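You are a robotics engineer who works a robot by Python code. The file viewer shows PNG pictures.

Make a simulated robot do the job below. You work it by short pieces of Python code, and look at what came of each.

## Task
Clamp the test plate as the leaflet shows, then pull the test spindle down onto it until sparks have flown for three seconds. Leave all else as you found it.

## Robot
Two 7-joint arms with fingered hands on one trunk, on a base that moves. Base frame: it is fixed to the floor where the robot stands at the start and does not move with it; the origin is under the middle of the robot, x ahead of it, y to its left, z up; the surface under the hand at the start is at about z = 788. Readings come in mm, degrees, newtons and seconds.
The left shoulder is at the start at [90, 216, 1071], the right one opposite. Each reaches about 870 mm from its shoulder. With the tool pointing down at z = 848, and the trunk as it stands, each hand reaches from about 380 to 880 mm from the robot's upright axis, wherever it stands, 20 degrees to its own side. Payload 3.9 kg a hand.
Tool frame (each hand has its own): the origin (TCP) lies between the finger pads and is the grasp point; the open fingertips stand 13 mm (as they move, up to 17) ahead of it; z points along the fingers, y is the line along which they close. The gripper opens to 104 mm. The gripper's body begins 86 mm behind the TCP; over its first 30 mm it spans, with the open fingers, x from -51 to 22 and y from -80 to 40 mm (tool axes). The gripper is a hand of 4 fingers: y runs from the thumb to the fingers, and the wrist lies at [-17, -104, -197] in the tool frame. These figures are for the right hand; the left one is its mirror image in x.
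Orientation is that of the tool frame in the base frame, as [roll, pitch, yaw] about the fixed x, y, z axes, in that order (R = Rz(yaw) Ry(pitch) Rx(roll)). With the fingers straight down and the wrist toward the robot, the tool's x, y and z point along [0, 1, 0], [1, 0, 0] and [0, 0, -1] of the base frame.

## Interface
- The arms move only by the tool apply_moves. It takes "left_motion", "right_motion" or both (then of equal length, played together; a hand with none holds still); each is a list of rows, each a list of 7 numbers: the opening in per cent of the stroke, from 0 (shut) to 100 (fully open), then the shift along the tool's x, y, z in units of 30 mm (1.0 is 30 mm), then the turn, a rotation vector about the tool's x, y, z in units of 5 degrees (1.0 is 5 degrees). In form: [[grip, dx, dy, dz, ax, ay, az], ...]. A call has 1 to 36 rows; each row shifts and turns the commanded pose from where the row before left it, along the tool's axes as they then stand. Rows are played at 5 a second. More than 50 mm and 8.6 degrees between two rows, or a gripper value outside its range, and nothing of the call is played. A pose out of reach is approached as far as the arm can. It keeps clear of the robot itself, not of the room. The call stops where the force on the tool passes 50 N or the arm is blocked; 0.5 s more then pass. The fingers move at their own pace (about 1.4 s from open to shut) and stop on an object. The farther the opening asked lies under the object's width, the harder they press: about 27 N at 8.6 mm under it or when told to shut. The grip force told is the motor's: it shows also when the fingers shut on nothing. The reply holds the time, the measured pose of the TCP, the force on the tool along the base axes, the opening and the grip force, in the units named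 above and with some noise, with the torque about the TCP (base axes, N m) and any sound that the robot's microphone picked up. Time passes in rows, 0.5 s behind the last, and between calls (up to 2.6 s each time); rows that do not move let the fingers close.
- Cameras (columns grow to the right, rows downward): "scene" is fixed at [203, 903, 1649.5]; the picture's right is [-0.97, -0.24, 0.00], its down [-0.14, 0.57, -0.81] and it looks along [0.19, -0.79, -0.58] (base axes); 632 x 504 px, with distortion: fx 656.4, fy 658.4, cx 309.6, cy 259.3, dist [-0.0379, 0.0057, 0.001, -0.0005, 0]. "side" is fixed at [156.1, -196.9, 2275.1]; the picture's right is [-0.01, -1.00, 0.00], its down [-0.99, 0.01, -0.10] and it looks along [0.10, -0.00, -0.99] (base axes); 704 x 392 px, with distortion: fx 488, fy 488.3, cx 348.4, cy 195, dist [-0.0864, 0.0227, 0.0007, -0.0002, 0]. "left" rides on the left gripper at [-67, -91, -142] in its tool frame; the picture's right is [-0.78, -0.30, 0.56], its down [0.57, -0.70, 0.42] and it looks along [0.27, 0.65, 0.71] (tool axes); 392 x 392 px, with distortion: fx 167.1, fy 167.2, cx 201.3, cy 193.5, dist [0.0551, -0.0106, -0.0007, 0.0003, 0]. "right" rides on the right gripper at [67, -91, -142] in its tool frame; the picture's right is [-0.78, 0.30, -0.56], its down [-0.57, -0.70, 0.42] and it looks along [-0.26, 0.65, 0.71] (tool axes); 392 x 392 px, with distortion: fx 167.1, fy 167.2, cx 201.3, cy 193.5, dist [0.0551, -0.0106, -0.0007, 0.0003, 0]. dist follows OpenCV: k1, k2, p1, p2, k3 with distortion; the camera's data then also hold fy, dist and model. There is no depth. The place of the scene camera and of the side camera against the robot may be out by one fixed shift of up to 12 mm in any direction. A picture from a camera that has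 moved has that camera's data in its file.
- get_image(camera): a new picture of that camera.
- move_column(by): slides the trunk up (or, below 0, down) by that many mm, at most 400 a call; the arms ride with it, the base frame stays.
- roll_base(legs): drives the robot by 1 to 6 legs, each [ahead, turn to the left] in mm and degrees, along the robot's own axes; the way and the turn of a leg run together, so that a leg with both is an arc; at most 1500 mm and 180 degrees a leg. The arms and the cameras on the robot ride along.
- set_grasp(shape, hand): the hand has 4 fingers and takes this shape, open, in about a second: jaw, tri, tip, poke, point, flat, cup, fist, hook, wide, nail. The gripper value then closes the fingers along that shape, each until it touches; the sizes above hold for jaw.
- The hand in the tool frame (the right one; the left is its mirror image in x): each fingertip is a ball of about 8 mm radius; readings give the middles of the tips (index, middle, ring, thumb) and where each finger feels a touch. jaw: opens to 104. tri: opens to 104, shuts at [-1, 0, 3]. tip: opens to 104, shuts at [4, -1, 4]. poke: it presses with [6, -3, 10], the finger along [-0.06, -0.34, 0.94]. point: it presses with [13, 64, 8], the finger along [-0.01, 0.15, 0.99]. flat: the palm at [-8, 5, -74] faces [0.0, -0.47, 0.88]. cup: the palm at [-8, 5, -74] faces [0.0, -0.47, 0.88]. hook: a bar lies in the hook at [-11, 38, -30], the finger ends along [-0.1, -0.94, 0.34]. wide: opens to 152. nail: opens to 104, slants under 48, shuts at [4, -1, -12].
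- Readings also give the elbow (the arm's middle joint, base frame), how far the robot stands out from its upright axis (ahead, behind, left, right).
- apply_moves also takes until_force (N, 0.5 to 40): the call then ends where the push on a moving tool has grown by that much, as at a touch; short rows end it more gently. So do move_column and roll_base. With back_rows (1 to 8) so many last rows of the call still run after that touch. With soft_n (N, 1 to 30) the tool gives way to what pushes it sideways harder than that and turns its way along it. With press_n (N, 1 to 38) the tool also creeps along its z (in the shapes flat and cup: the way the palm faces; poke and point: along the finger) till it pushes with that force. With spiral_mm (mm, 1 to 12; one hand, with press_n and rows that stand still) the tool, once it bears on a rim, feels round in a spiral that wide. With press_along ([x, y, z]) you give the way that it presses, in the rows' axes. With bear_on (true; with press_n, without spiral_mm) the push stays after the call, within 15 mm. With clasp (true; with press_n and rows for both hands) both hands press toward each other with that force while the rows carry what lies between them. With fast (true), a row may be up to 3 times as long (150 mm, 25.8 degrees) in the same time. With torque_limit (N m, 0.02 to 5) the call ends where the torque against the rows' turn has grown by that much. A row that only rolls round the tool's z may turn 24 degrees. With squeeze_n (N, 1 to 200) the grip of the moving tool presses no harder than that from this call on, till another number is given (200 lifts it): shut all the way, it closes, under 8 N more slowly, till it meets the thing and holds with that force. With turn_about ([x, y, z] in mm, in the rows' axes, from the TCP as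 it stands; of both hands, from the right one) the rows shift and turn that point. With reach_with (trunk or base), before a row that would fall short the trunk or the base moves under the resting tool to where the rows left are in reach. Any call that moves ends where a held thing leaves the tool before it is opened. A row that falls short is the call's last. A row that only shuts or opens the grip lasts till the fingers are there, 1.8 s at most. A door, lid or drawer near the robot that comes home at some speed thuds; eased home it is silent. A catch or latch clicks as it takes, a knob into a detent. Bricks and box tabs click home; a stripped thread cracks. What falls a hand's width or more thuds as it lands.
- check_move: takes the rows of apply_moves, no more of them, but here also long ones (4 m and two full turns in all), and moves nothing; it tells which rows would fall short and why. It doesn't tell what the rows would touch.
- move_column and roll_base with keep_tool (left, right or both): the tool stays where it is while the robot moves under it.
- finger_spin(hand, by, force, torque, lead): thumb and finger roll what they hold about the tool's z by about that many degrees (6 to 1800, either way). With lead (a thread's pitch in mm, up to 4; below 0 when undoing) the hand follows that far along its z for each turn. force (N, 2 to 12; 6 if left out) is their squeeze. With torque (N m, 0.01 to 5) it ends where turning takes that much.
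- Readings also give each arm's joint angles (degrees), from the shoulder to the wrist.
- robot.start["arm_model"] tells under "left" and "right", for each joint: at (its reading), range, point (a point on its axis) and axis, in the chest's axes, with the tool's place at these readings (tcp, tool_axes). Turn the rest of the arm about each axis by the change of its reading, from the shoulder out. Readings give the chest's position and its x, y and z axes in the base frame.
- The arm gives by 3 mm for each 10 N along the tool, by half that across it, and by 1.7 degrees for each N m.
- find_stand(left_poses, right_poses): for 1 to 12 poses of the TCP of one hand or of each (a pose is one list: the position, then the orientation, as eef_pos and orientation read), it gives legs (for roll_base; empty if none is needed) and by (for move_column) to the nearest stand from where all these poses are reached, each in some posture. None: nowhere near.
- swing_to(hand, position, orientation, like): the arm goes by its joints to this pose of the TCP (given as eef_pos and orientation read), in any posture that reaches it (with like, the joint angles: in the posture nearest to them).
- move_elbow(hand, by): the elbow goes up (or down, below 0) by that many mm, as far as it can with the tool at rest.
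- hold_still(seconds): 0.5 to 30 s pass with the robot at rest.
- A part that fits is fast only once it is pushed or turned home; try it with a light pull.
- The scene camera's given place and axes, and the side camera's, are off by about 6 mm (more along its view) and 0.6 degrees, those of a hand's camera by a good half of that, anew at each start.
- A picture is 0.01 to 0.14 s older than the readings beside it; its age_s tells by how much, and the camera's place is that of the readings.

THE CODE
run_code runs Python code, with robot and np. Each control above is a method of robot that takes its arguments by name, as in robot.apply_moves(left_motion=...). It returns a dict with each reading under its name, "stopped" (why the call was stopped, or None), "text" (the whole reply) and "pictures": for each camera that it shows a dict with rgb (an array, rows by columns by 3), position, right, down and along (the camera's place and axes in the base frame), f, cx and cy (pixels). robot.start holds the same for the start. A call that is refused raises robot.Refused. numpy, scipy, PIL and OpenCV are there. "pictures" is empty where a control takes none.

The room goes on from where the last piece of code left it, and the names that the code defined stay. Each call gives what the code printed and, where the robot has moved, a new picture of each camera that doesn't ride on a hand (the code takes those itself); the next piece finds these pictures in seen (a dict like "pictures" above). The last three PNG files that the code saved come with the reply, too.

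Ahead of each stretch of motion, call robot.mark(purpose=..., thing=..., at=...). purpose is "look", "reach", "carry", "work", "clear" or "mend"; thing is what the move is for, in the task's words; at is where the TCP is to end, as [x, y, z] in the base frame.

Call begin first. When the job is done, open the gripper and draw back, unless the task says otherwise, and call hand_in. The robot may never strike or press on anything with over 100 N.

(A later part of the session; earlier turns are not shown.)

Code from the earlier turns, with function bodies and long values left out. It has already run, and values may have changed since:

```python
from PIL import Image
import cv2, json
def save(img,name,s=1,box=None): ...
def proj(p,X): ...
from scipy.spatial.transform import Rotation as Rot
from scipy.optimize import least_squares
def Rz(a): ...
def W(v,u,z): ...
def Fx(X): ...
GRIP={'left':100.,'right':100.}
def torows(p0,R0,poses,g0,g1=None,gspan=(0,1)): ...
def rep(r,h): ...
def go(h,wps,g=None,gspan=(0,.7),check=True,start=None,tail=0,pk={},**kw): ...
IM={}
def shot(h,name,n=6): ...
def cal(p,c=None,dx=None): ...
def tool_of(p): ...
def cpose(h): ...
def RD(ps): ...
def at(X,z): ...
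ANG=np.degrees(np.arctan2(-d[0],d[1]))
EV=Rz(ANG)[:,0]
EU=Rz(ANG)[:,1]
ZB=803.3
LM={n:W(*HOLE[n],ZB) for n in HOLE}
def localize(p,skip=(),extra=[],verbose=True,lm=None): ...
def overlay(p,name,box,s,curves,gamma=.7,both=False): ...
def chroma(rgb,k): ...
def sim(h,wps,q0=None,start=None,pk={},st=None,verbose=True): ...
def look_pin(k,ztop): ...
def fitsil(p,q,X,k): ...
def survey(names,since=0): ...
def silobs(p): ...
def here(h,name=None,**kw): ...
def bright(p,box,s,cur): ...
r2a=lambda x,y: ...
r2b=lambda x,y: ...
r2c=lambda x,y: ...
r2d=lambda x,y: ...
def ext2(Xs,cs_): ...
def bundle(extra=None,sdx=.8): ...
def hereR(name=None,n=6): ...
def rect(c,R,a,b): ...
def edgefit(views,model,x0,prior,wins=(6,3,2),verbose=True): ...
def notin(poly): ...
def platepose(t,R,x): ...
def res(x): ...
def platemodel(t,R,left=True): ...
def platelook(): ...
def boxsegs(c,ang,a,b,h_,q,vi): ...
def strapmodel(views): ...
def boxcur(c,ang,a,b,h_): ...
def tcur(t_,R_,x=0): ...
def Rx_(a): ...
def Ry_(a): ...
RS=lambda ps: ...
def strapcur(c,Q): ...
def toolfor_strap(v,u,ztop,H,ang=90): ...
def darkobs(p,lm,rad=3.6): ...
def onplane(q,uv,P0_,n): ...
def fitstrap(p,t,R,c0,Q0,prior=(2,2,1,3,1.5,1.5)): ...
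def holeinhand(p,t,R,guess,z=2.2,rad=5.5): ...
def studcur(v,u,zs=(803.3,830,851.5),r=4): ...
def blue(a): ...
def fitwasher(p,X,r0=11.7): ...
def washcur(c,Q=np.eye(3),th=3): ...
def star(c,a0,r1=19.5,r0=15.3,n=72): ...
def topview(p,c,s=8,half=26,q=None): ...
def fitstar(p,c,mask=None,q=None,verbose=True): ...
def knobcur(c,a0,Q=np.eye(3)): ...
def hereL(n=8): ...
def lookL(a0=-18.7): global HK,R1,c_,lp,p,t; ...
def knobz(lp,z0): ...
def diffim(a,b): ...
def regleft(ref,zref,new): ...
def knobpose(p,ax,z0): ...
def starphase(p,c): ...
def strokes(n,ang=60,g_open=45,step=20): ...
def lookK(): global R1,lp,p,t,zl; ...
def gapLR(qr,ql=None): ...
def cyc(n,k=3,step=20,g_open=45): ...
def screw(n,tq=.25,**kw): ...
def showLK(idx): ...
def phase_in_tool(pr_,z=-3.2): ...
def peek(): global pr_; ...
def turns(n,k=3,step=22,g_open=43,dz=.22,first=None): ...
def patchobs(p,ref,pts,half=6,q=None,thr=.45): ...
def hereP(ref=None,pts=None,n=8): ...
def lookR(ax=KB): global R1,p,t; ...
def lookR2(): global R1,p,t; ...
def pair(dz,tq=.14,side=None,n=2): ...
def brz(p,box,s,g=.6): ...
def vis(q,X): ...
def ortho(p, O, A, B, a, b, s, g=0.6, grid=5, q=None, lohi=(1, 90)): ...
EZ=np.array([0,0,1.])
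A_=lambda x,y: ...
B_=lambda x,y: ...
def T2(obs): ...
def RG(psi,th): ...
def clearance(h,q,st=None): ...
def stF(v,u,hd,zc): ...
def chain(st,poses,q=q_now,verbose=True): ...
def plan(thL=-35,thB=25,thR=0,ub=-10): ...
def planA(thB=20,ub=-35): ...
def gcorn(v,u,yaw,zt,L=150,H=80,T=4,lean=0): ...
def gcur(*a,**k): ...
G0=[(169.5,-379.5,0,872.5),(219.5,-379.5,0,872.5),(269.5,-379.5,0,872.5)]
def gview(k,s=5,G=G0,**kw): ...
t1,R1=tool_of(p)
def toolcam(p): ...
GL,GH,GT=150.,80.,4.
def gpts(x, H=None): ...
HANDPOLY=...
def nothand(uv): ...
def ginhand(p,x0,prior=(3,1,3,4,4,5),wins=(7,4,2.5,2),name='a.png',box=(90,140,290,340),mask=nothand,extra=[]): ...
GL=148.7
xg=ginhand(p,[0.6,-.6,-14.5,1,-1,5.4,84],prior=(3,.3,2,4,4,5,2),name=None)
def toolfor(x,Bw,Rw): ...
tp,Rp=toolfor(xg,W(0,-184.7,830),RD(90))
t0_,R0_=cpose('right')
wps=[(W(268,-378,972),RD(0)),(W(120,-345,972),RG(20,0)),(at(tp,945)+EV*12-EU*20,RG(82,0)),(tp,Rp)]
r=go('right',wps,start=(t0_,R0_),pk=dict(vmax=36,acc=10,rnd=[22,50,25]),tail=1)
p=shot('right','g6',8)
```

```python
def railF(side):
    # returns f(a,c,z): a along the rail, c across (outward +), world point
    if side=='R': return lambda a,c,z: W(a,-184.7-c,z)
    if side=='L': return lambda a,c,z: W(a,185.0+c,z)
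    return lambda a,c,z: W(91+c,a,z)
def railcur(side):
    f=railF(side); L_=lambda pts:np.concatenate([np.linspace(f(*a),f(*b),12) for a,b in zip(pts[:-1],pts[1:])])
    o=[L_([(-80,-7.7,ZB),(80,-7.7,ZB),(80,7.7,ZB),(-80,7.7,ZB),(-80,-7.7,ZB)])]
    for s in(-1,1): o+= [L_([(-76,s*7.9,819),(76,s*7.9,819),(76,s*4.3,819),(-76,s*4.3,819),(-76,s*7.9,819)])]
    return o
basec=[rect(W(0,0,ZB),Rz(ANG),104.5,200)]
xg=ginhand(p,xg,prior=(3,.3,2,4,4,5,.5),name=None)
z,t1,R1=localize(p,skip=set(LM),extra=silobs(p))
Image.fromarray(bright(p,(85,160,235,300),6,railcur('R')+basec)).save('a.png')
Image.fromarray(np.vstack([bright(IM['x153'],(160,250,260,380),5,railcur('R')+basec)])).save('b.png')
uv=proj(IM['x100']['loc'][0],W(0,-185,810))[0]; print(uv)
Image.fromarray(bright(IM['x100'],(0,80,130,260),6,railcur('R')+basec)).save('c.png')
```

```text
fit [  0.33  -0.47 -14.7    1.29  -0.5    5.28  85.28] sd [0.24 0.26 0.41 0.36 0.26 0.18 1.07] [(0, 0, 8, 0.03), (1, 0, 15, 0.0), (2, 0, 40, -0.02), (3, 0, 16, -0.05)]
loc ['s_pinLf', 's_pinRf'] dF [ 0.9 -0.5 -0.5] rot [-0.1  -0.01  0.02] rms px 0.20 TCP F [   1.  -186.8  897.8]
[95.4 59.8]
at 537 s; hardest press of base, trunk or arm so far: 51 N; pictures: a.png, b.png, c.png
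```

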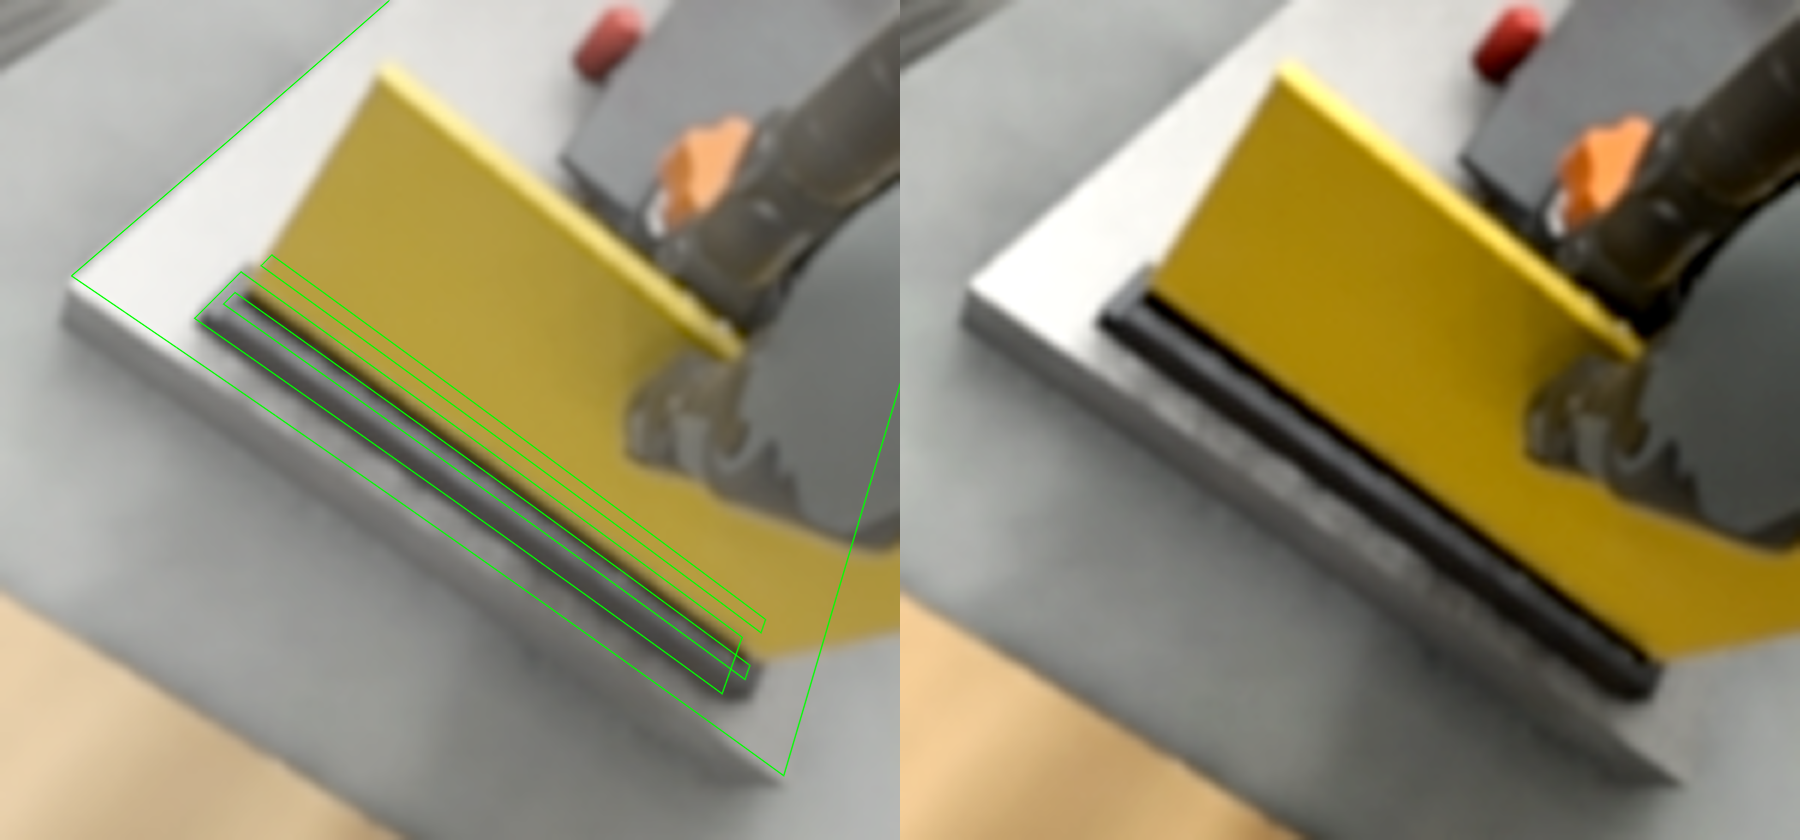

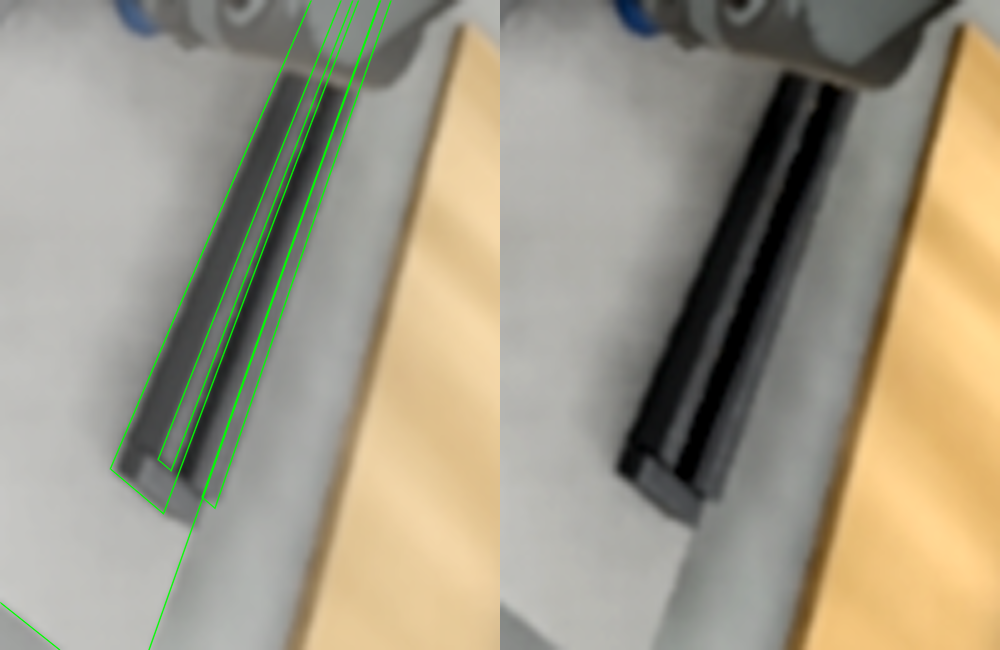

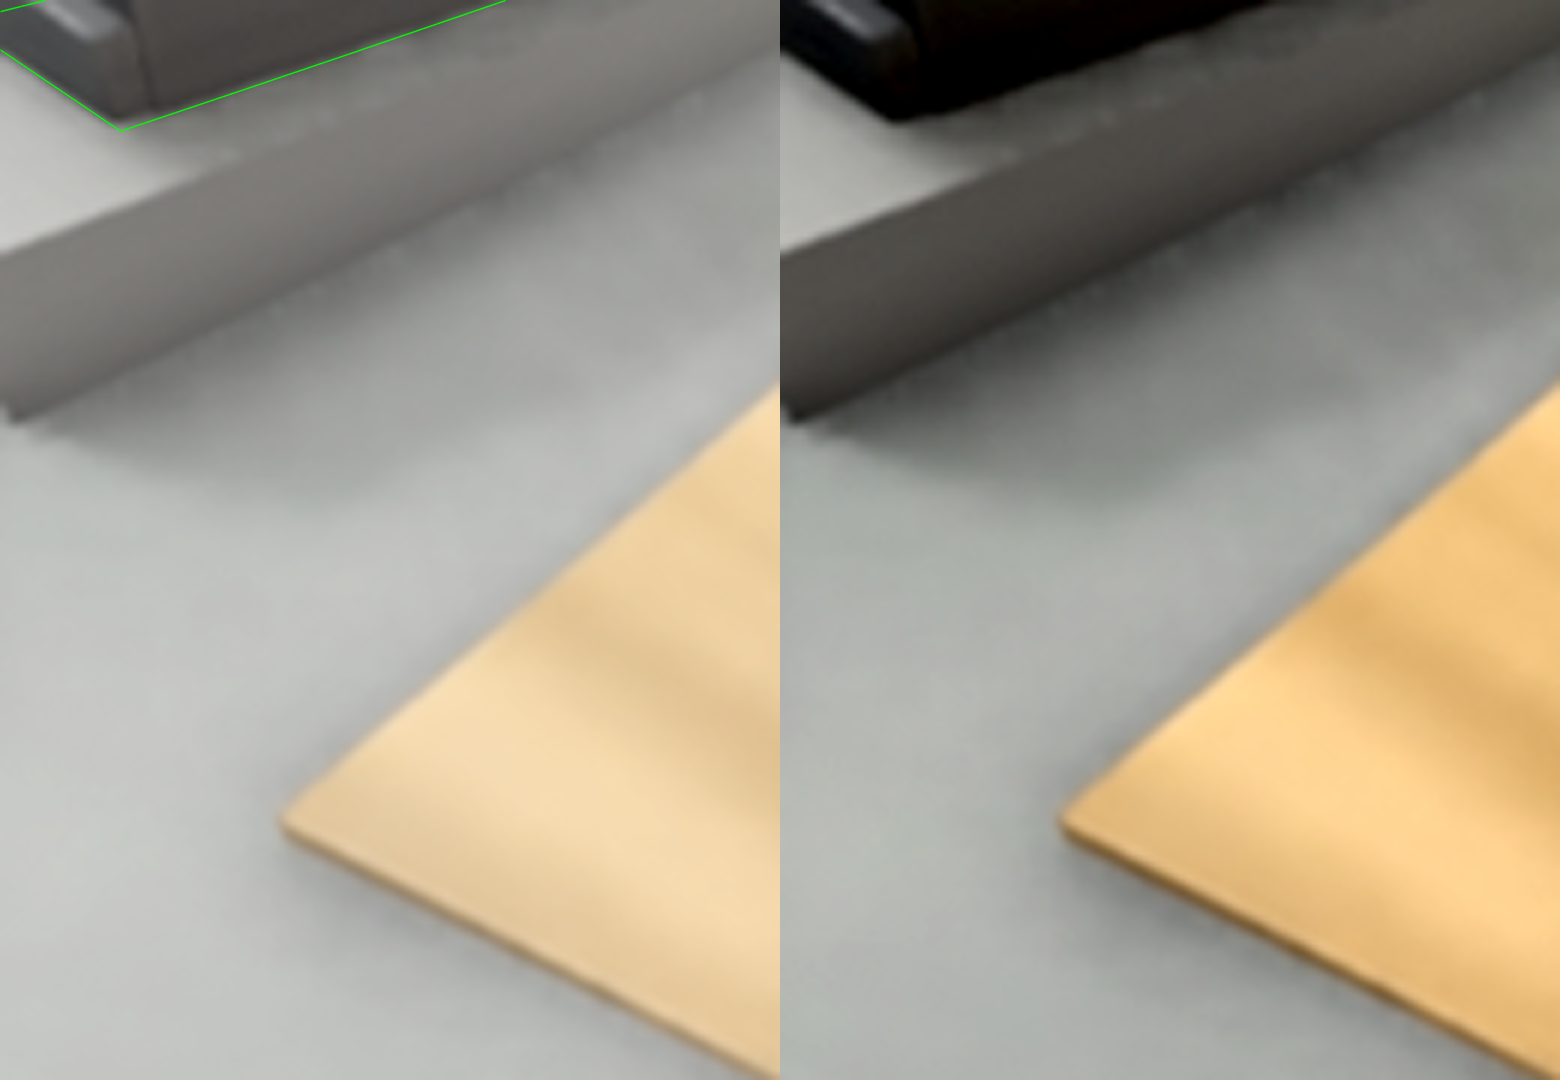

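```python
def prof(p,O,A,B,a,b,step=.1):
    q=p['loc'][0] if 'loc' in p else cal(p); xs=np.arange(a[0],a[1],step); ys=np.linspace(b[0],b[1],60)
    P_=O+xs[None,:,None]*A+ys[:,None,None]*B; uv=proj(q,P_.reshape(-1,3)).reshape(len(ys),len(xs),2).astype(np.float32)
    im=cv2.remap(p['rgb'].astype(np.float32).mean(2),uv[...,0],uv[...,1],cv2.INTER_CUBIC).mean(0); return xs,im
def edges(xs,im,th=1.5):
    from scipy.ndimage import gaussian_filter1d as gf
    g=np.gradient(gf(im,2),xs); return [(round(float(xs[i]),1),int(round(g[i]))) for i in range(1,len(xs)-1) if abs(g[i])>th and abs(g[i])>=abs(g[i-1]) and abs(g[i])>abs(g[i+1])]
for k in ['x142','kg','x141','x66','x100','x98','x153','x83','g6']:
    print(k,np.round(Fx(IM[k]['loc'][0]['position'])),edges(*prof(IM[k],W(0,0,ZB),EU,EV,(-206,-168),(-60,-20) if k not in('x66',) else (20,60))))
print('along')
for k in ['x142','x141','x100','x153','g6']:
    print(k,edges(*prof(IM[k],W(0,0,ZB),EV,EU,(-112,-66),(-191,-189) if k in('g6','x100') else (-186,-183)),3),edges(*prof(IM[k],W(0,0,ZB),EV,EU,(60,112),(-191,-189) if k in('g6','x100') else (-186,-183)),3))
```

```text
x142 [ -68. -193.  954.] [(-205.1, -5), (-203.5, -6), (-201.2, -4), (-199.6, 55), (-196.4, -17), (-193.4, -8), (-191.9, 17), (-190.2, 2), (-188.3, -49), (-186.6, 60), (-184.7, -12), (-181.6, -27), (-178.3, 56), (-175.8, -3), (-174.5, 75), (-171.0, 5)]
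kg [ -70. -194.  954.] [(-205.4, -6), (-203.8, -6), (-201.6, -4), (-199.9, 55), (-196.7, -18), (-193.7, -7), (-192.3, 17), (-190.4, 2), (-188.6, -49), (-186.9, 60), (-185.0, -12), (-182.0, -27), (-178.7, 57), (-176.2, -3), (-174.9, 75), (-171.3, 5)]
x141 [ -82. -199.  983.] [(-205.4, -6), (-203.4, -6), (-201.4, -5), (-199.4, 50), (-196.1, -15), (-192.6, -13), (-191.0, 18), (-187.5, -42), (-185.9, 44), (-183.8, -7), (-181.5, -30), (-177.8, 47), (-175.7, -3), (-174.0, 59), (-170.6, 5)]
x66 [ -38. -235.  972.] [(-205.6, -2), (-204.2, -5), (-202.2, 4), (-199.8, 26), (-196.4, -7), (-192.4, -27), (-190.6, 4), (-188.1, 22), (-184.5, -21), (-183.2, 6), (-181.7, -20), (-179.9, 2), (-174.6, 30), (-172.7, -2), (-170.9, 45)]
x100 [-162. -290.  928.] [(-195.9, -4), (-192.2, -21), (-190.4, 3), (-178.3, 22), (-173.9, -33), (-172.0, 3), (-169.5, 10)]
x98 [-157. -290.  978.] [(-205.5, 2), (-200.0, 5), (-197.1, -4), (-192.7, -21), (-190.8, 3), (-183.3, 22), (-179.1, -30), (-177.2, 2), (-173.7, 7), (-169.8, 22)]
x153 [-103.  -60. 1007.] [(-204.3, -16), (-199.6, -10), (-196.4, -11), (-191.3, 19), (-186.7, -13), (-180.6, -2), (-177.5, 23), (-173.9, 5), (-168.7, 3)]
x83 [-101.  -40.  979.] [(-205.8, -3), (-203.0, -6), (-199.1, -11), (-195.0, 15), (-190.2, -10), (-180.8, -2), (-177.5, 21), (-170.3, 2), (-168.6, 3)]
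g6 [ -52. -289. 1043.] [(-205.6, 2), (-202.0, 15), (-198.6, -4), (-194.3, -25), (-188.1, 20), (-183.2, -22), (-179.3, 27)]
along
x142 [(-108.6, -3), (-107.9, 228), (-107.1, -6), (-106.3, -5), (-105.3, 125), (-104.3, -4), (-88.0, -3), (-84.5, -4), (-82.1, -121), (-81.1, 25), (-77.5, -104), (-76.1, 32), (-74.3, 39), (-70.3, 4), (-69.1, -8), (-68.0, 4)] [(77.4, -18), (87.5, 25), (90.4, -10), (93.4, 19)]
x141 [(-110.1, -4), (-109.1, -4), (-108.2, -5), (-106.4, -6), (-105.3, 110), (-81.0, -113), (-79.9, 27), (-76.5, -66), (-75.3, 23), (-73.3, 20), (-68.7, -10), (-68.2, -10), (-67.5, -10)] [(77.4, -13), (86.9, 14), (92.6, 18)]
x100 [(-91.4, -3), (-90.2, 78), (-89.3, 78), (-88.0, -5), (-83.1, -11), (-80.1, -57), (-78.0, 4), (-74.9, -4)] [(86.3, 12), (105.2, 6)]
x153 [(-111.2, 129), (-110.0, -7), (-104.4, 24), (-82.7, -6), (-80.0, -45), (-78.3, 3), (-74.4, -25), (-72.8, 5)] []
g6 [(-103.8, 39), (-80.3, -57), (-76.3, -11)] [(87.5, 20)]
at 537 s; hardest press of base, trunk or arm so far: 51 N; pictures: none, as the robot has not moved
```

```python
def edgepts(p,q,A,B,n_,w,sign,mask=None):
    G=cv2.GaussianBlur(p['rgb'].astype(np.float32).mean(2),(0,0),.5); s_=np.linspace(0,1,n_); X=A+s_[:,None]*(B-A); uv=proj(q,X)
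    tn=proj(q,X+(B-A)*.01)-uv; tn/=np.linalg.norm(tn,axis=1)[:,None]; nr=np.c_[-tn[:,1],tn[:,0]]
    nr*=np.sign(((proj(q,X+sign)-uv)*nr).sum(1))[:,None]   # sign: 3D direction toward the brighter side
    ts=np.arange(-w,w+.01,.125); pts=uv[:,None]+nr[:,None]*ts[None,:,None]
    f=lambda P_: cv2.remap(G,P_[...,0].astype(np.float32),P_[...,1].astype(np.float32),cv2.INTER_CUBIC)
    gr=f(pts+.6*nr[:,None])-f(pts-.6*nr[:,None]); m=gr.max(1); kk=gr.argmax(1)
    ok=(m>5)&(kk>0)&(kk<len(ts)-1)&(uv.min(1)>3)&(uv.max(1)<388)&((X-q['position'])@q['along']>30)&(mask(uv) if mask else True)
    wt=np.clip(gr-.75*m[:,None],0,None)*(np.abs(ts[None]-ts[kk][:,None])<1.2); e=(wt*ts).sum(1)/(wt.sum(1)+1e-9)
    return X[ok],(uv+nr*e[:,None])[ok],nr[ok]
def locE(p,E,pts=None,mask=nothand,verbose=True,prior=(1.5,1.5,1.0,.15,.15,.15)):
    q=cal(p); t,R=tool_of(p); pts=silobs(p) if pts is None else pts
    def mk(x):
        Q=Rot.from_rotvec(np.radians(x[3:])).as_matrix(); z=dict(q); z['position']=t+x[:3]+Q@(q['position']-t)
        for k in('right','down','along'): z[k]=Q@q[k]
        return z,t+x[:3],Q@R
    x=np.zeros(6)
    for w in (2.5,1.8):
        z=mk(x)[0]; ob=[edgepts(p,z,A,B,n_,w,sg,mask) for A,B,n_,sg in E]
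        def res(x,det=False):
            z=mk(x)[0]; o=[((proj(z,X)-e)*nr).sum(1)/(.15*max(1,len(X)/2)**.5) if len(X) else np.zeros(0) for X,e,nr in ob]; o2=[(proj(z,o_[1])[0]-o_[2])/max(o_[3],.25) for o_ in pts]
            return (o,o2) if det else np.concatenate(o+o2+[x/np.array(prior)])
        s=least_squares(res,x,loss='soft_l1',f_scale=1.5); x=s.x
    z,t2,R2=mk(x); p['loc']=(z,t2,R2)
    if verbose: print('locE dF',Fx(t2)-Fx(t),'rot',np.array2string(x[3:],precision=2),'TCP',Fx(t2),'edges',[(len(X),round(float(np.median(((proj(z,X)-e)*nr).sum(1))),2) if len(X) else None) for X,e,nr in ob],'pts',[(o_[0],np.round(proj(z,o_[1])[0]-o_[2],2).tolist()) for o_ in pts])
    return z,t2,R2
ER=[(W(-100,-199.7,ZB),W(-20,-199.7,ZB),12,EU),(W(-72,-192.4,ZB),W(-5,-192.4,ZB),12,-EU),(W(5,-192.4,ZB),W(72,-192.4,ZB),12,-EU),(W(-104.7,-195,ZB),W(-104.7,-110,ZB),12,EV)]
z,t1,R1=locE(p,ER)
def greport(x,t,R,side):
    P_=gpts(x); c=[Fx(t+R@P_(i,0,k)) for i,k in((1,1),(-1,1),(1,0),(-1,0))]; print('guard bottom ends',c[0],c[1],'mid',(c[0]+c[1])/2,'top mid',(c[2]+c[3])/2)
xg=ginhand(p,[.8,-.6,-14.5,1,-.8,5.4,84.5],prior=(3,.3,1,4,4,5,.4),name=None); greport(xg,t1,R1,'R')
def railF(side):
    if side=='R': return lambda a,c,z: W(a,-184.9-c,z)
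    if side=='L': return lambda a,c,z: W(a,185.0+c,z)
    return lambda a,c,z: W(91+c,a,z)
gw=lambda x,t,R:[np.array([t+R@gpts(x)(*c) for c in((1,-1,0),(-1,-1,0),(-1,-1,1),(1,-1,1),(1,-1,0))])]
Image.fromarray(bright(p,(105,185,225,290),7,railcur('R')[:1]+railcur('R')[2:]+basec+gw(xg,t1,R1))).save('a.png')
```

```text
locE dF [-0.1  2.2 -1.2] rot [-0.24  0.02 -0.07] TCP [  -0.  -184.1  897. ] edges [(12, 0.11), (12, 0.16), (12, -0.06), (12, -0.06)] pts [('s_pinLf', [-0.17, 0.33]), ('s_pinRf', [0.27, 0.7])]
fit [  0.26  -0.45 -14.64   1.46  -0.4    5.22  84.74] sd [0.23 0.27 0.39 0.24 0.25 0.17 0.58] [(0, 0, 8, 0.04), (1, 0, 15, 0.02), (2, 0, 40, -0.02), (3, 0, 16, -0.06)]
guard bottom ends [ -75.6 -186.3  828.1] [  73.1 -185.6  825.7] mid [  -1.2 -186.   826.9] top mid [   0.1 -184.7  911.6]
at 537 s; hardest press of base, trunk or arm so far: 51 N; pictures: a.png
```

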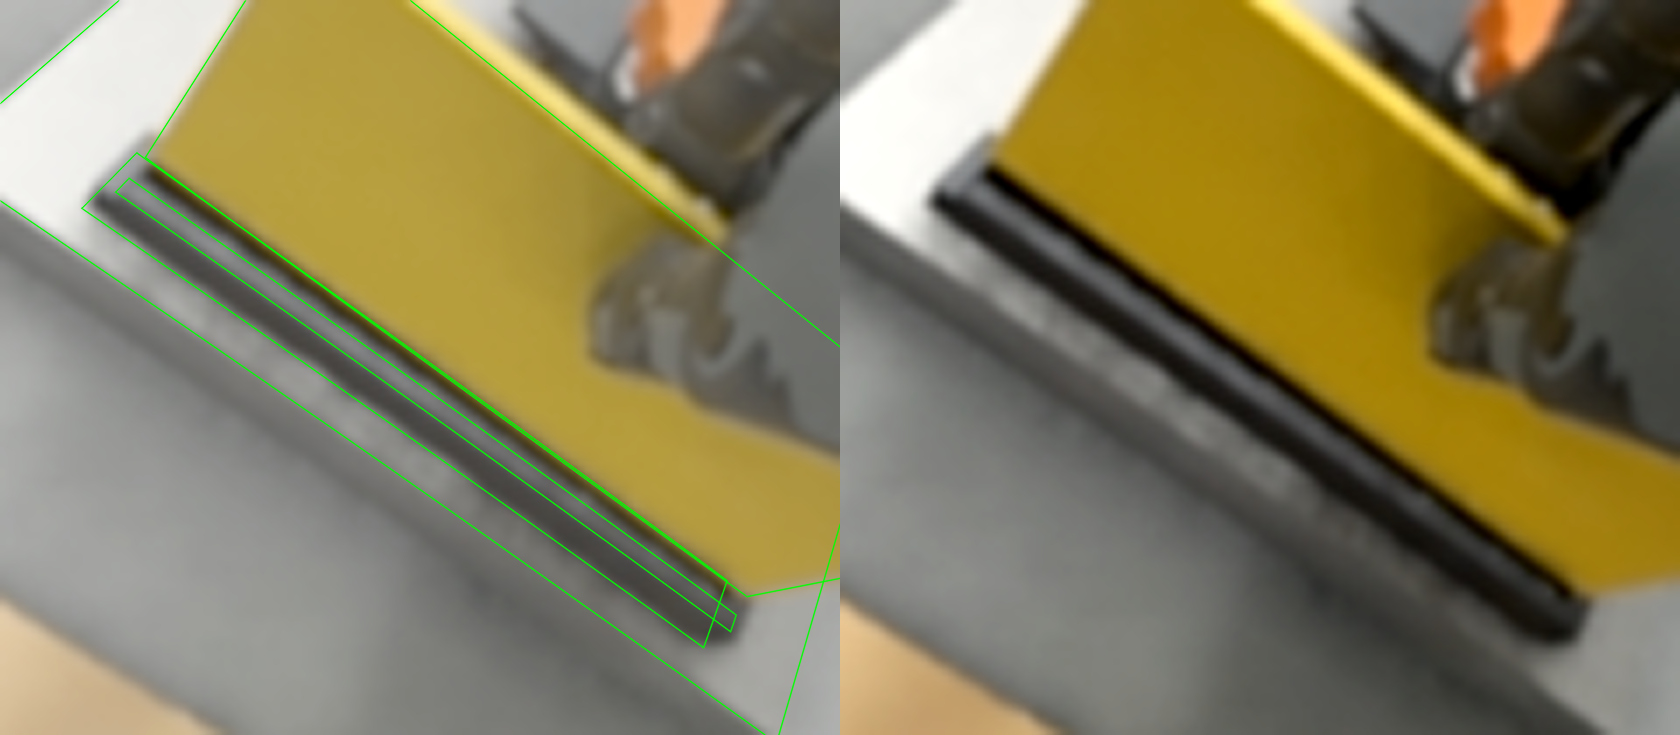

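```python
xg=np.array([.7,-.5,-14.3,1.25,-.8,5.33,84.4]); greport(xg,t1,R1,'R')
def insert(x,t1,R1,Bxy,Rw,z_al=823,z_end=801.5,f=5,step=3.):
    ta,Ra=toolfor(x,at(Bxy,z_al),Rw); n=int(np.ceil((z_al-z_end)/step)); 
    mid=((t1+ta)/2+np.r_[(ta-t1)[:2]*.3,0],Rot.from_rotvec(Rot.from_matrix(Ra@R1.T).as_rotvec()*.8).as_matrix()@R1)
    poses=[mid,(ta,Ra)]+[(ta-EZ*(z_al-z_end)*(i+1)/n,Ra) for i in range(n)]
    rows=torows(t1,R1,poses,0,None,(0,1)); r=robot.apply_moves(right_motion=rows,until_force=f); rep(r,'right'); print('aim end',Fx(poses[-1][0]),'torque',r['right_wrist_torque']); return r
robot.mark(purpose='work',thing='first guard into the right slot',at=list(map(float,W(0.5,-183.5,873))))
r=insert(xg,t1,R1,W(0,-184.9,0),RD(90))
p=shot('right','g7',8); z,t1,R1=locE(p,ER); x2=ginhand(p,xg,prior=(3,.5,3,4,4,5,.4),name=None); greport(xg,t1,R1,'R')
Image.fromarray(bright(p,(90,160,270,310),5,railcur('R')[:1]+basec+gw(xg,t1,R1))).save('a.png')
```

```text
guard bottom ends [ -75.5 -185.9  827.6] [  73.2 -185.5  826.2] mid [  -1.1 -185.7  826.9] top mid [  -0.3 -184.8  911.3]
t 539.6 right F [  -0.1 -185.6  874. ] base [327.5, -466.5, 874.0] [178.8, -0.8, 172.0] force [-0.1, 0.3, 2.1] w 0.0 ff 20.0 stop None
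   q [19.4, 59.7, -28.6, 110.3, 97.0, -78.2, -68.2] elbowF [-305.7 -395.9 1102. ]
   extra {'right_touch': [[8.5, 2.8, 4.3], [-11.2, 1.4, 4.3], [-29.6, -0.7, 0.4], [-0.8, -2.4, 2.9]], "right joints allow a turn about the tool's z of": [190.0, -140.0], 'hardest press of base, trunk or arm so far': '51 N', 'stops so far': 1}
aim end [   0.4 -184.   871.6] torque [0.02, -0.03, -0.01]
locE dF [-0.3  2.  -0.1] rot [-0.15  0.02 -0.1 ] TCP [  -0.1 -183.5  872.8] edges [(12, 0.12), (12, 0.19), (12, -0.09), (12, -0.07)] pts [('s_pinLf', [-0.01, 0.33]), ('s_pinRf', [0.35, 0.77])]
fit [-0.34 -0.08 -7.95  3.35  1.14  4.78 84.58] sd [0.35 0.37 0.55 0.25 0.41 0.24 0.51] [(0, 0, 14, 0.04), (1, 0, 11, 0.07), (2, 0, 40, -0.02), (3, 0, 13, -0.06)]
guard bottom ends [ -75.  -184.7  802.7] [  73.7 -184.6  802.6] mid [  -0.6 -184.7  802.7] top mid [  -0.6 -184.3  887.1]
at 540 s; hardest press of base, trunk or arm so far: 51 N; pictures: scene, side, a.png
```

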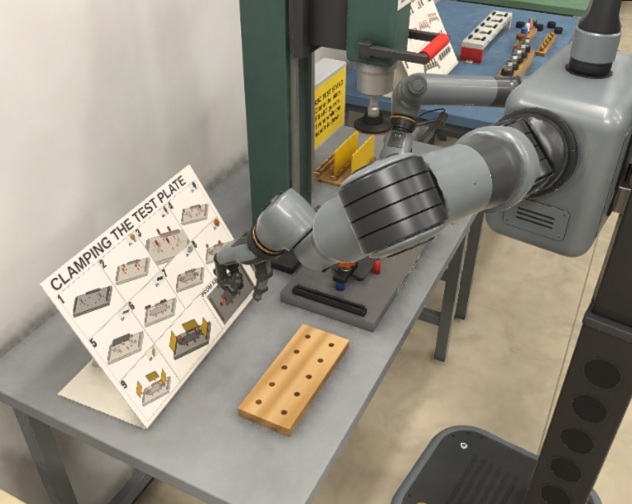

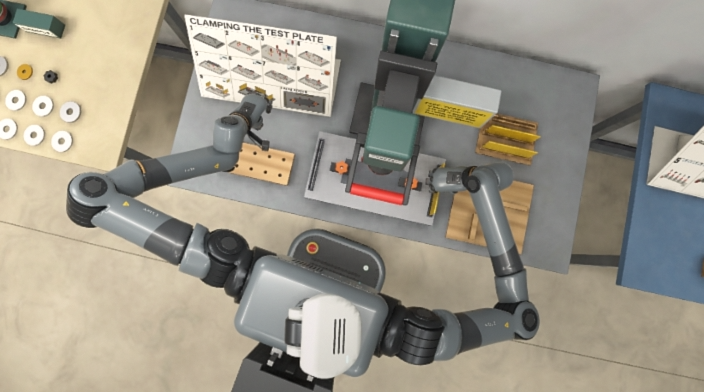

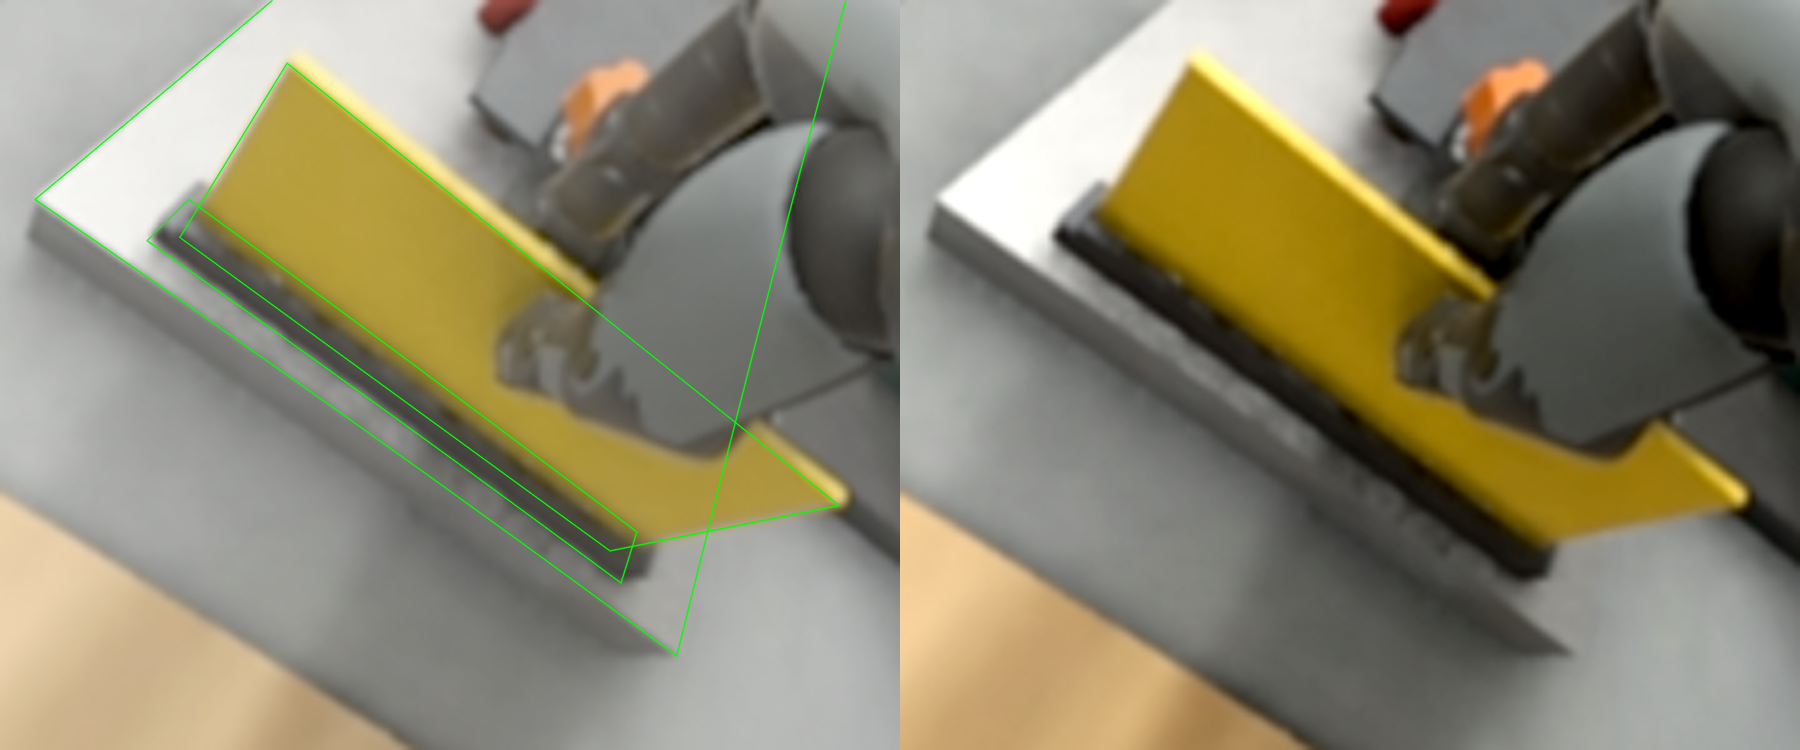

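```python
robot.mark(purpose='work',thing='first guard, press home',at=list(map(float,t1-EZ*1.5)))
r=robot.apply_moves(right_motion=[[0,0,0,1/30,0,0,0]]*2,until_force=4); rep(r,'right')
t0_,R0_=cpose('right')
QH=Rot.from_rotvec(np.radians([1.2,0,5.3])).as_matrix()
R2_=RG(0,20)@QH.T; pk2=W(220.2,-414.5,856.5); pre=at(pk2,900)
wps=[(at(t0_,925),R0_),(W(120,-330,930),RG(25,15)),(at(pre,915),R2_),(pre,R2_)]
sim('right',wps,start=(t0_,R0_))
if r['right_wrist_force'][2]>3:
    robot.mark(purpose='clear',thing='first guard',at=list(map(float,at(t0_,925))))
    r=robot.apply_moves(right_motion=[[22,0,0,0,0,0,0]]); GRIP['right']=22; rep(r,'right')
    robot.mark(purpose='reach',thing='middle guard in the rack',at=list(map(float,pk2)))
    r=go('right',wps,start=(t0_,R0_),pk=dict(vmax=38,acc=10,rnd=[20,50,12]),tail=1)
    p=shot('right','g8',6); overlay(p,'a.png',(0,0,392,392),3,sum([gcur(*g,H=85) for g in G0[:2]],[]),1); print(Fx(tool_of(p)[0]))
```

```text
t 540.9 right F [   0.1 -185.9  874.1] base [327.6, -466.8, 874.1] [178.8, -0.8, 172.0] force [1.1, 0.3, 1.3] w 0.0 ff 19.9 stop stopped in row 2 (right hand): the force on the tool changed by as much as was asked; the commanded pose now lies on the row's line, as far along as the tool got
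   q [19.5, 59.7, -28.6, 110.2, 97.0, -78.2, -68.2] elbowF [-305.7 -395.9 1102. ]
   extra {'right_touch': [[7.8, 2.5, 4.0], [-11.2, 0.4, 4.0], [-29.0, -0.5, 0.5], [0.1, -2.0, 3.2]], "right joints allow a turn about the tool's z of": [190.0, -140.0], 'hardest press of base, trunk or arm so far': '51 N', 'stops so far': 1, 'stopped in row 2 (right hand)': "the force on the tool changed by as much as was asked; the commanded pose now lies on the row's line, as far along as the tool got"}
clear (85, 'sign') at [  29.6 -221.   926.2] end (145, 'sign') ikerr 0.0 min|q6| 57 maxdq 11 margin 31 [ 42.4  50.2 -24.6  51.7  89.2 -56.7 -19.9]
at 541 s; hardest press of base, trunk or arm so far: 51 N; pictures: scene, side
```

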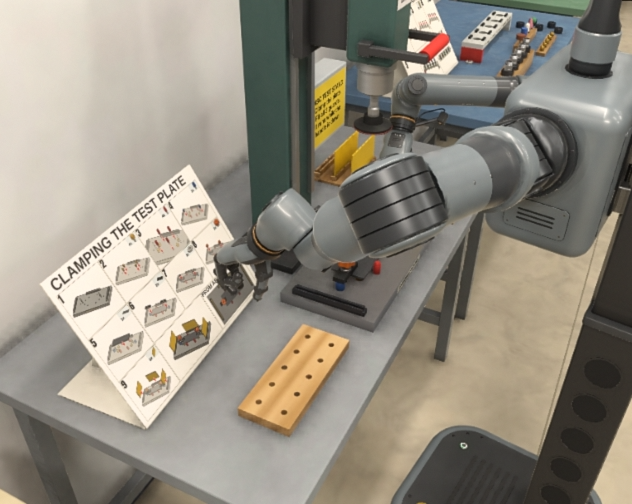

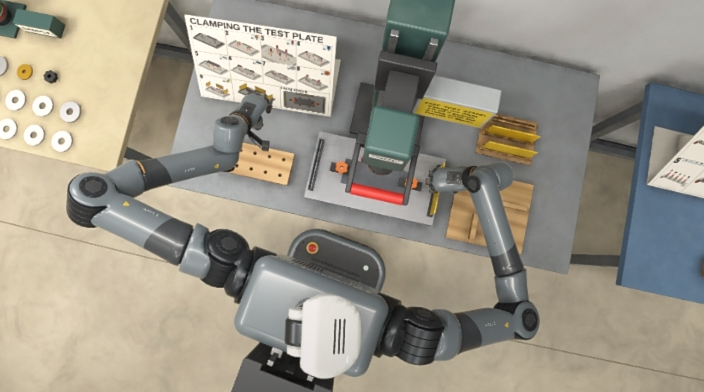

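```python
robot.mark(purpose='clear',thing='first guard',at=list(map(float,at(t0_,925))))
r=robot.apply_moves(right_motion=[[22,0,0,0,0,0,0]]); GRIP['right']=22; rep(r,'right')
robot.mark(purpose='reach',thing='middle guard in the rack',at=list(map(float,pk2)))
r=go('right',wps,start=(t0_,R0_),pk=dict(vmax=38,acc=10,rnd=[20,50,12]),tail=1)
p=shot('right','g8',6); overlay(p,'a.png',(0,0,392,392),3,sum([gcur(*g,H=85) for g in G0[:2]],[]),1); print(Fx(tool_of(p)[0]))
```

```text
t 542.4 right F [   1.5 -185.2  873.2] base [329.1, -466.5, 873.2] [178.8, -0.8, 172.0] force [-0.2, -0.2, -0.5] w 21.3 ff 0.0 stop None
   q [19.5, 59.6, -28.6, 110.0, 97.0, -78.3, -68.4] elbowF [-305.7 -395.9 1102. ]
   extra {'left_mean force': [-0.05, -0.19, -0.08], 'right_mean force': [-0.16, 0.16, 0.52], "right joints allow a turn about the tool's z of": [190.0, -140.0], 'hardest press of base, trunk or arm so far': '51 N', 'stops so far': 1}
t 546.6 right F [ 220.7 -413.8  899.7] base [488.9, -739.9, 899.7] [176.7, -19.9, 82.2] force [0.7, -0.9, 0.8] w 21.6 ff 0.0 stop None
   q [42.0, 49.6, -23.5, 51.7, 88.3, -57.0, -20.0] elbowF [-201.  -362.2 1126.2]
   extra {"right joints allow a turn about the tool's z of": [100.0, -10.0], 'hardest press of base, trunk or arm so far': '51 N', 'stops so far': 1}
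[ 219.3 -413.7  899. ]
at 547 s; hardest press of base, trunk or arm so far: 51 N; pictures: scene, side, a.png
```

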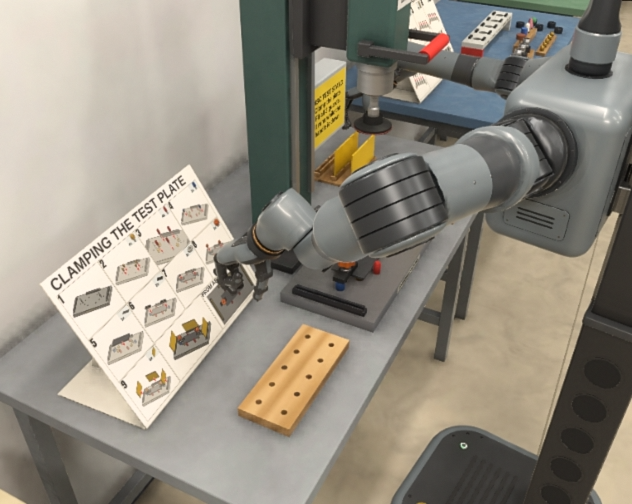

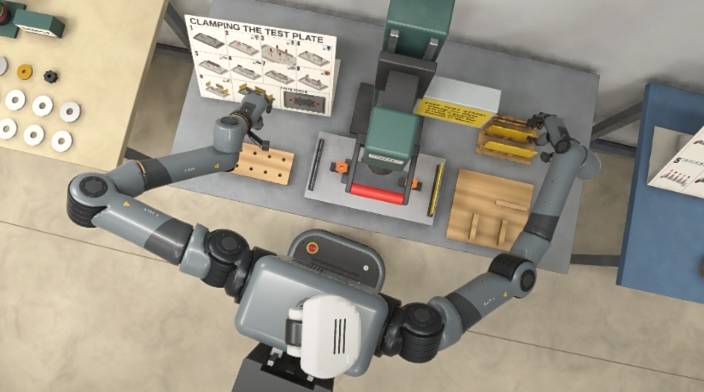

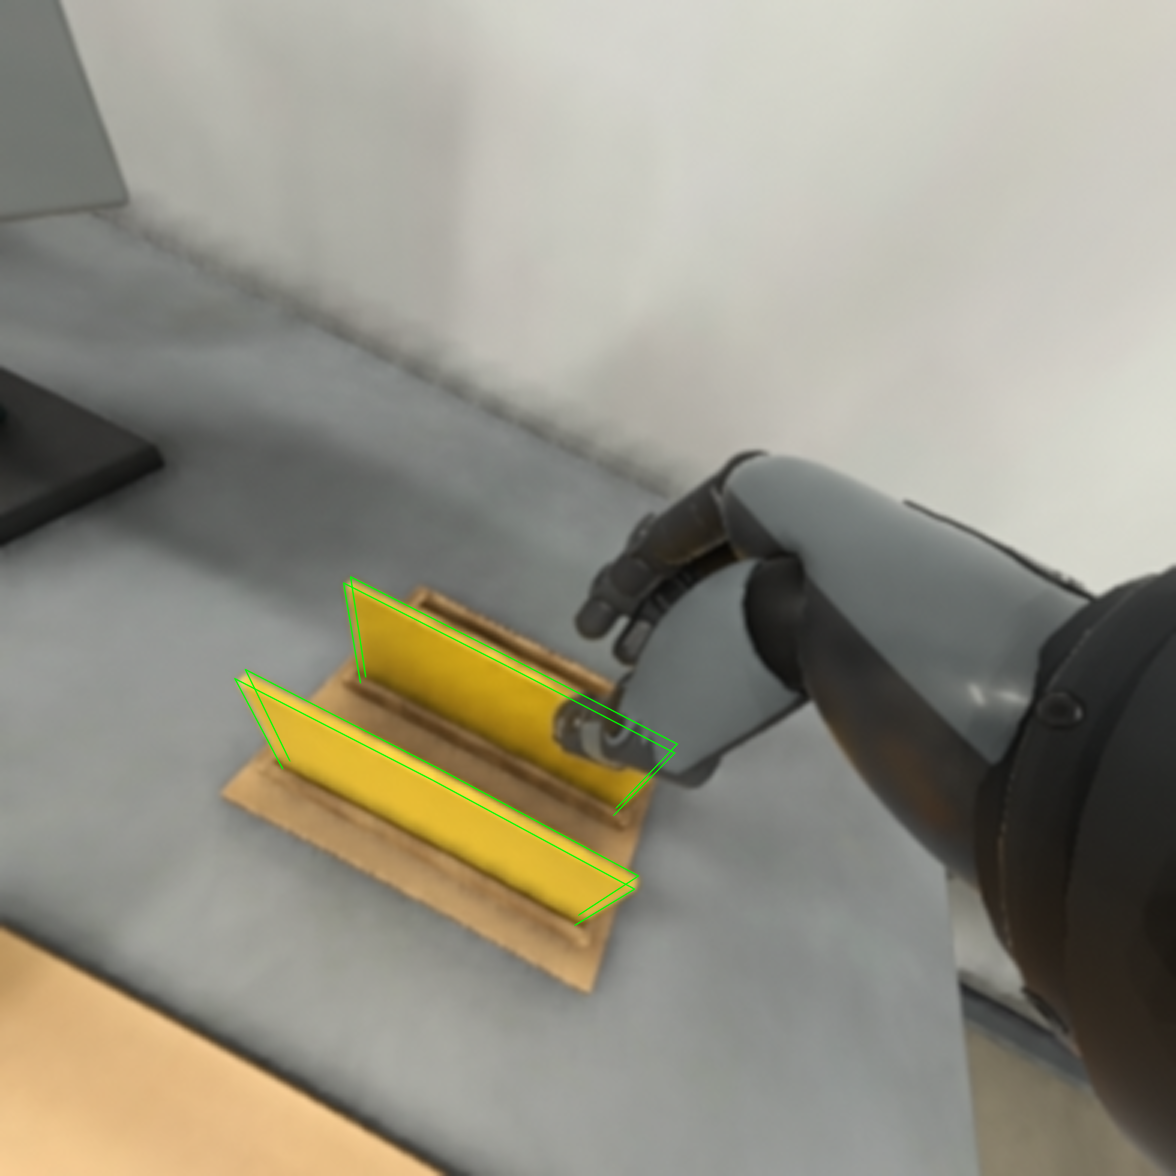

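```python
t0_,R0_=tool_of(p); t0_=(t0_+np.array(r['right_eef_pos']))/2
robot.mark(purpose='reach',thing='middle guard in the rack',at=list(map(float,pk2)))
r=go('right',[(pk2,R2_)],start=(t0_,R0_),pk=dict(vmax=10,acc=5),until_force=5)
if not r['stopped']:
    r=robot.apply_moves(right_motion=[[0,0,0,0,0,0,0]],squeeze_n=24); GRIP['right']=0; rep(r,'right'); print(r['right_fingertips'],r['right_wrist_torque'])
    p=shot('right','g9',6); t1,R1=tool_of(p); print(Fx(t1)); overlay(p,'a.png',(60,130,290,330),4,sum([gcur(*g,H=85) for g in G0[:2]],[]),1)
```

```text
t 548.8 right F [ 221.8 -414.5  856.8] base [489.8, -740.9, 856.8] [176.7, -19.9, 82.2] force [-0.7, 0.2, -0.2] w 21.6 ff 0.1 stop None
   q [45.3, 44.1, -23.2, 39.6, 89.1, -55.5, -28.9] elbowF [-180.6 -337.4 1120.5]
   extra {"right joints allow a turn about the tool's z of": [100.0, 0.0], 'hardest press of base, trunk or arm so far': '51 N', 'stops so far': 1}
t 550.0 right F [ 223.2 -414.4  856.1] base [491.2, -741.1, 856.1] [176.8, -19.9, 82.1] force [-0.8, 1.1, 0.4] w 0.0 ff 23.7 stop None
   q [45.1, 44.2, -23.2, 39.7, 89.1, -55.4, -28.9] elbowF [-181.2 -339.9 1120.2]
   extra {'left_mean force': [-0.13, -0.16, -0.04], 'right_mean force': [0.0, 0.18, 0.23], 'right_touch': [[8.0, 2.8, 4.0], [-11.0, 0.9, 3.7], [-28.3, -1.2, 0.5], [-0.1, -2.4, 2.6]], "right joints allow a turn about the tool's z of": [100.0, 0.0], 'hardest press of base, trunk or arm so far': '51 N', 'stops so far': 1}
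[[6.8, 8.3, 3.9], [-11.0, 7.5, 4.1], [-30.2, 5.5, 0.9], [0.3, -7.6, 3.6]] [-0.04, -0.02, 0.02]
[ 221.4 -415.   855.7]
at 550 s; hardest press of base, trunk or arm so far: 51 N; pictures: scene, side, a.png
```

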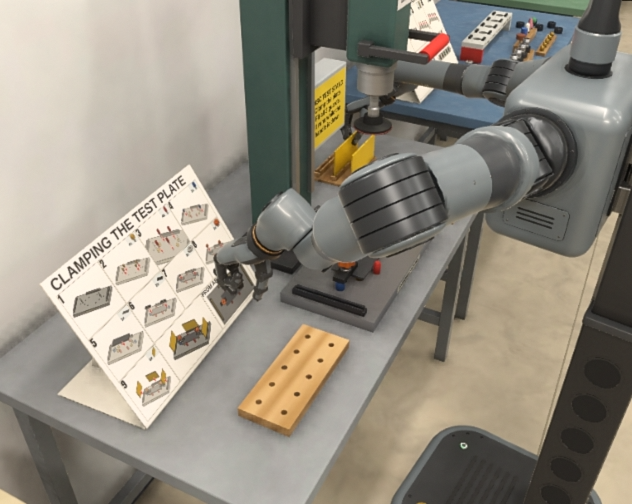

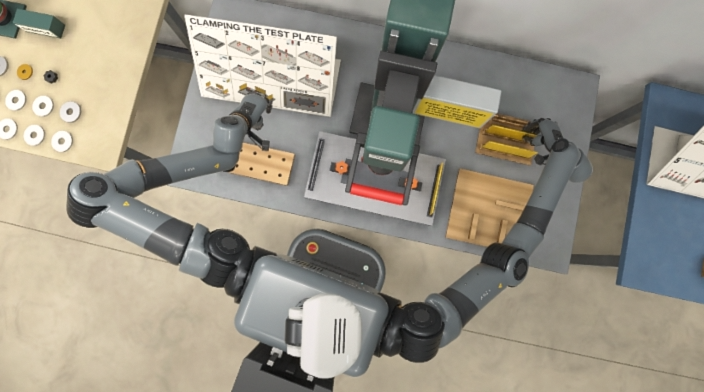

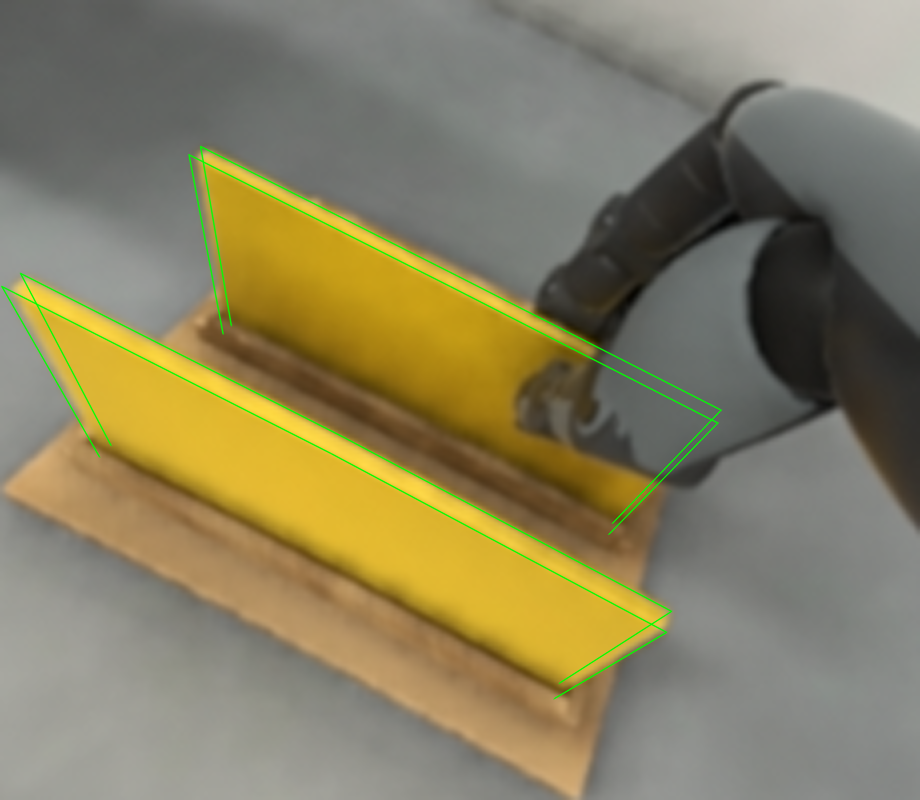

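```python
robot.mark(purpose='carry',thing='second guard, to the rear slot',at=list(map(float,W(91,-35,872))))
tq,Rq=t1.copy(),R1.copy()
rows=torows(t1,R1,[(t1+EZ*d,R1) for d in (4,9,14,19,24,29)],0,None,(0,1))
r=robot.apply_moves(right_motion=rows,until_force=8); rep(r,'right')
p=shot('right','g10',8); t1,R1=tool_of(p); print(Fx(t1))
x0=np.r_[Rq.T@(W(219.5,-380.3,872.3)-tq),np.degrees(Rot.from_matrix(Rq.T@RD(0)).as_rotvec()),84.5]; x0[1]=-.6+np.tan(np.radians(5.3))*x0[0]; print(x0)
xg=ginhand(p,x0,prior=(2,.5,1.2,3,3,3,.4),box=(80,140,260,290))
```

```text
t 551.8 right F [ 223.5 -415.4  886.4] base [491.3, -742.2, 886.4] [176.7, -19.8, 82.2] force [0.3, 0.2, -0.7] w 0.0 ff 24.3 stop None
   q [43.1, 47.6, -22.8, 47.7, 87.8, -56.9, -22.9] elbowF [-193.  -353.8 1121.7]
   extra {'right_touch': [[8.0, 3.4, 4.6], [-9.5, 0.6, 3.1], [-29.1, -2.1, -0.2], [-1.5, -1.6, 3.5]], "right joints allow a turn about the tool's z of": [100.0, -10.0], 'hardest press of base, trunk or arm so far': '51 N', 'stops so far': 1}
[ 222.4 -415.8  885.6]
[ 38.3   3.   -3.7   2.2 -20.1   5.1  84.5]
fit [ 37.92   4.42  -2.08   4.34 -22.02   7.43  84.53] sd [0.54 0.31 0.43 0.23 0.42 0.26 0.39] [(0, 0, 24, -0.03), (1, 0, 16, 0.03), (2, 0, 40, 0.0), (3, 0, 7, -0.04)]
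at 552 s; hardest press of base, trunk or arm so far: 51 N; pictures: scene, side, a.png
```

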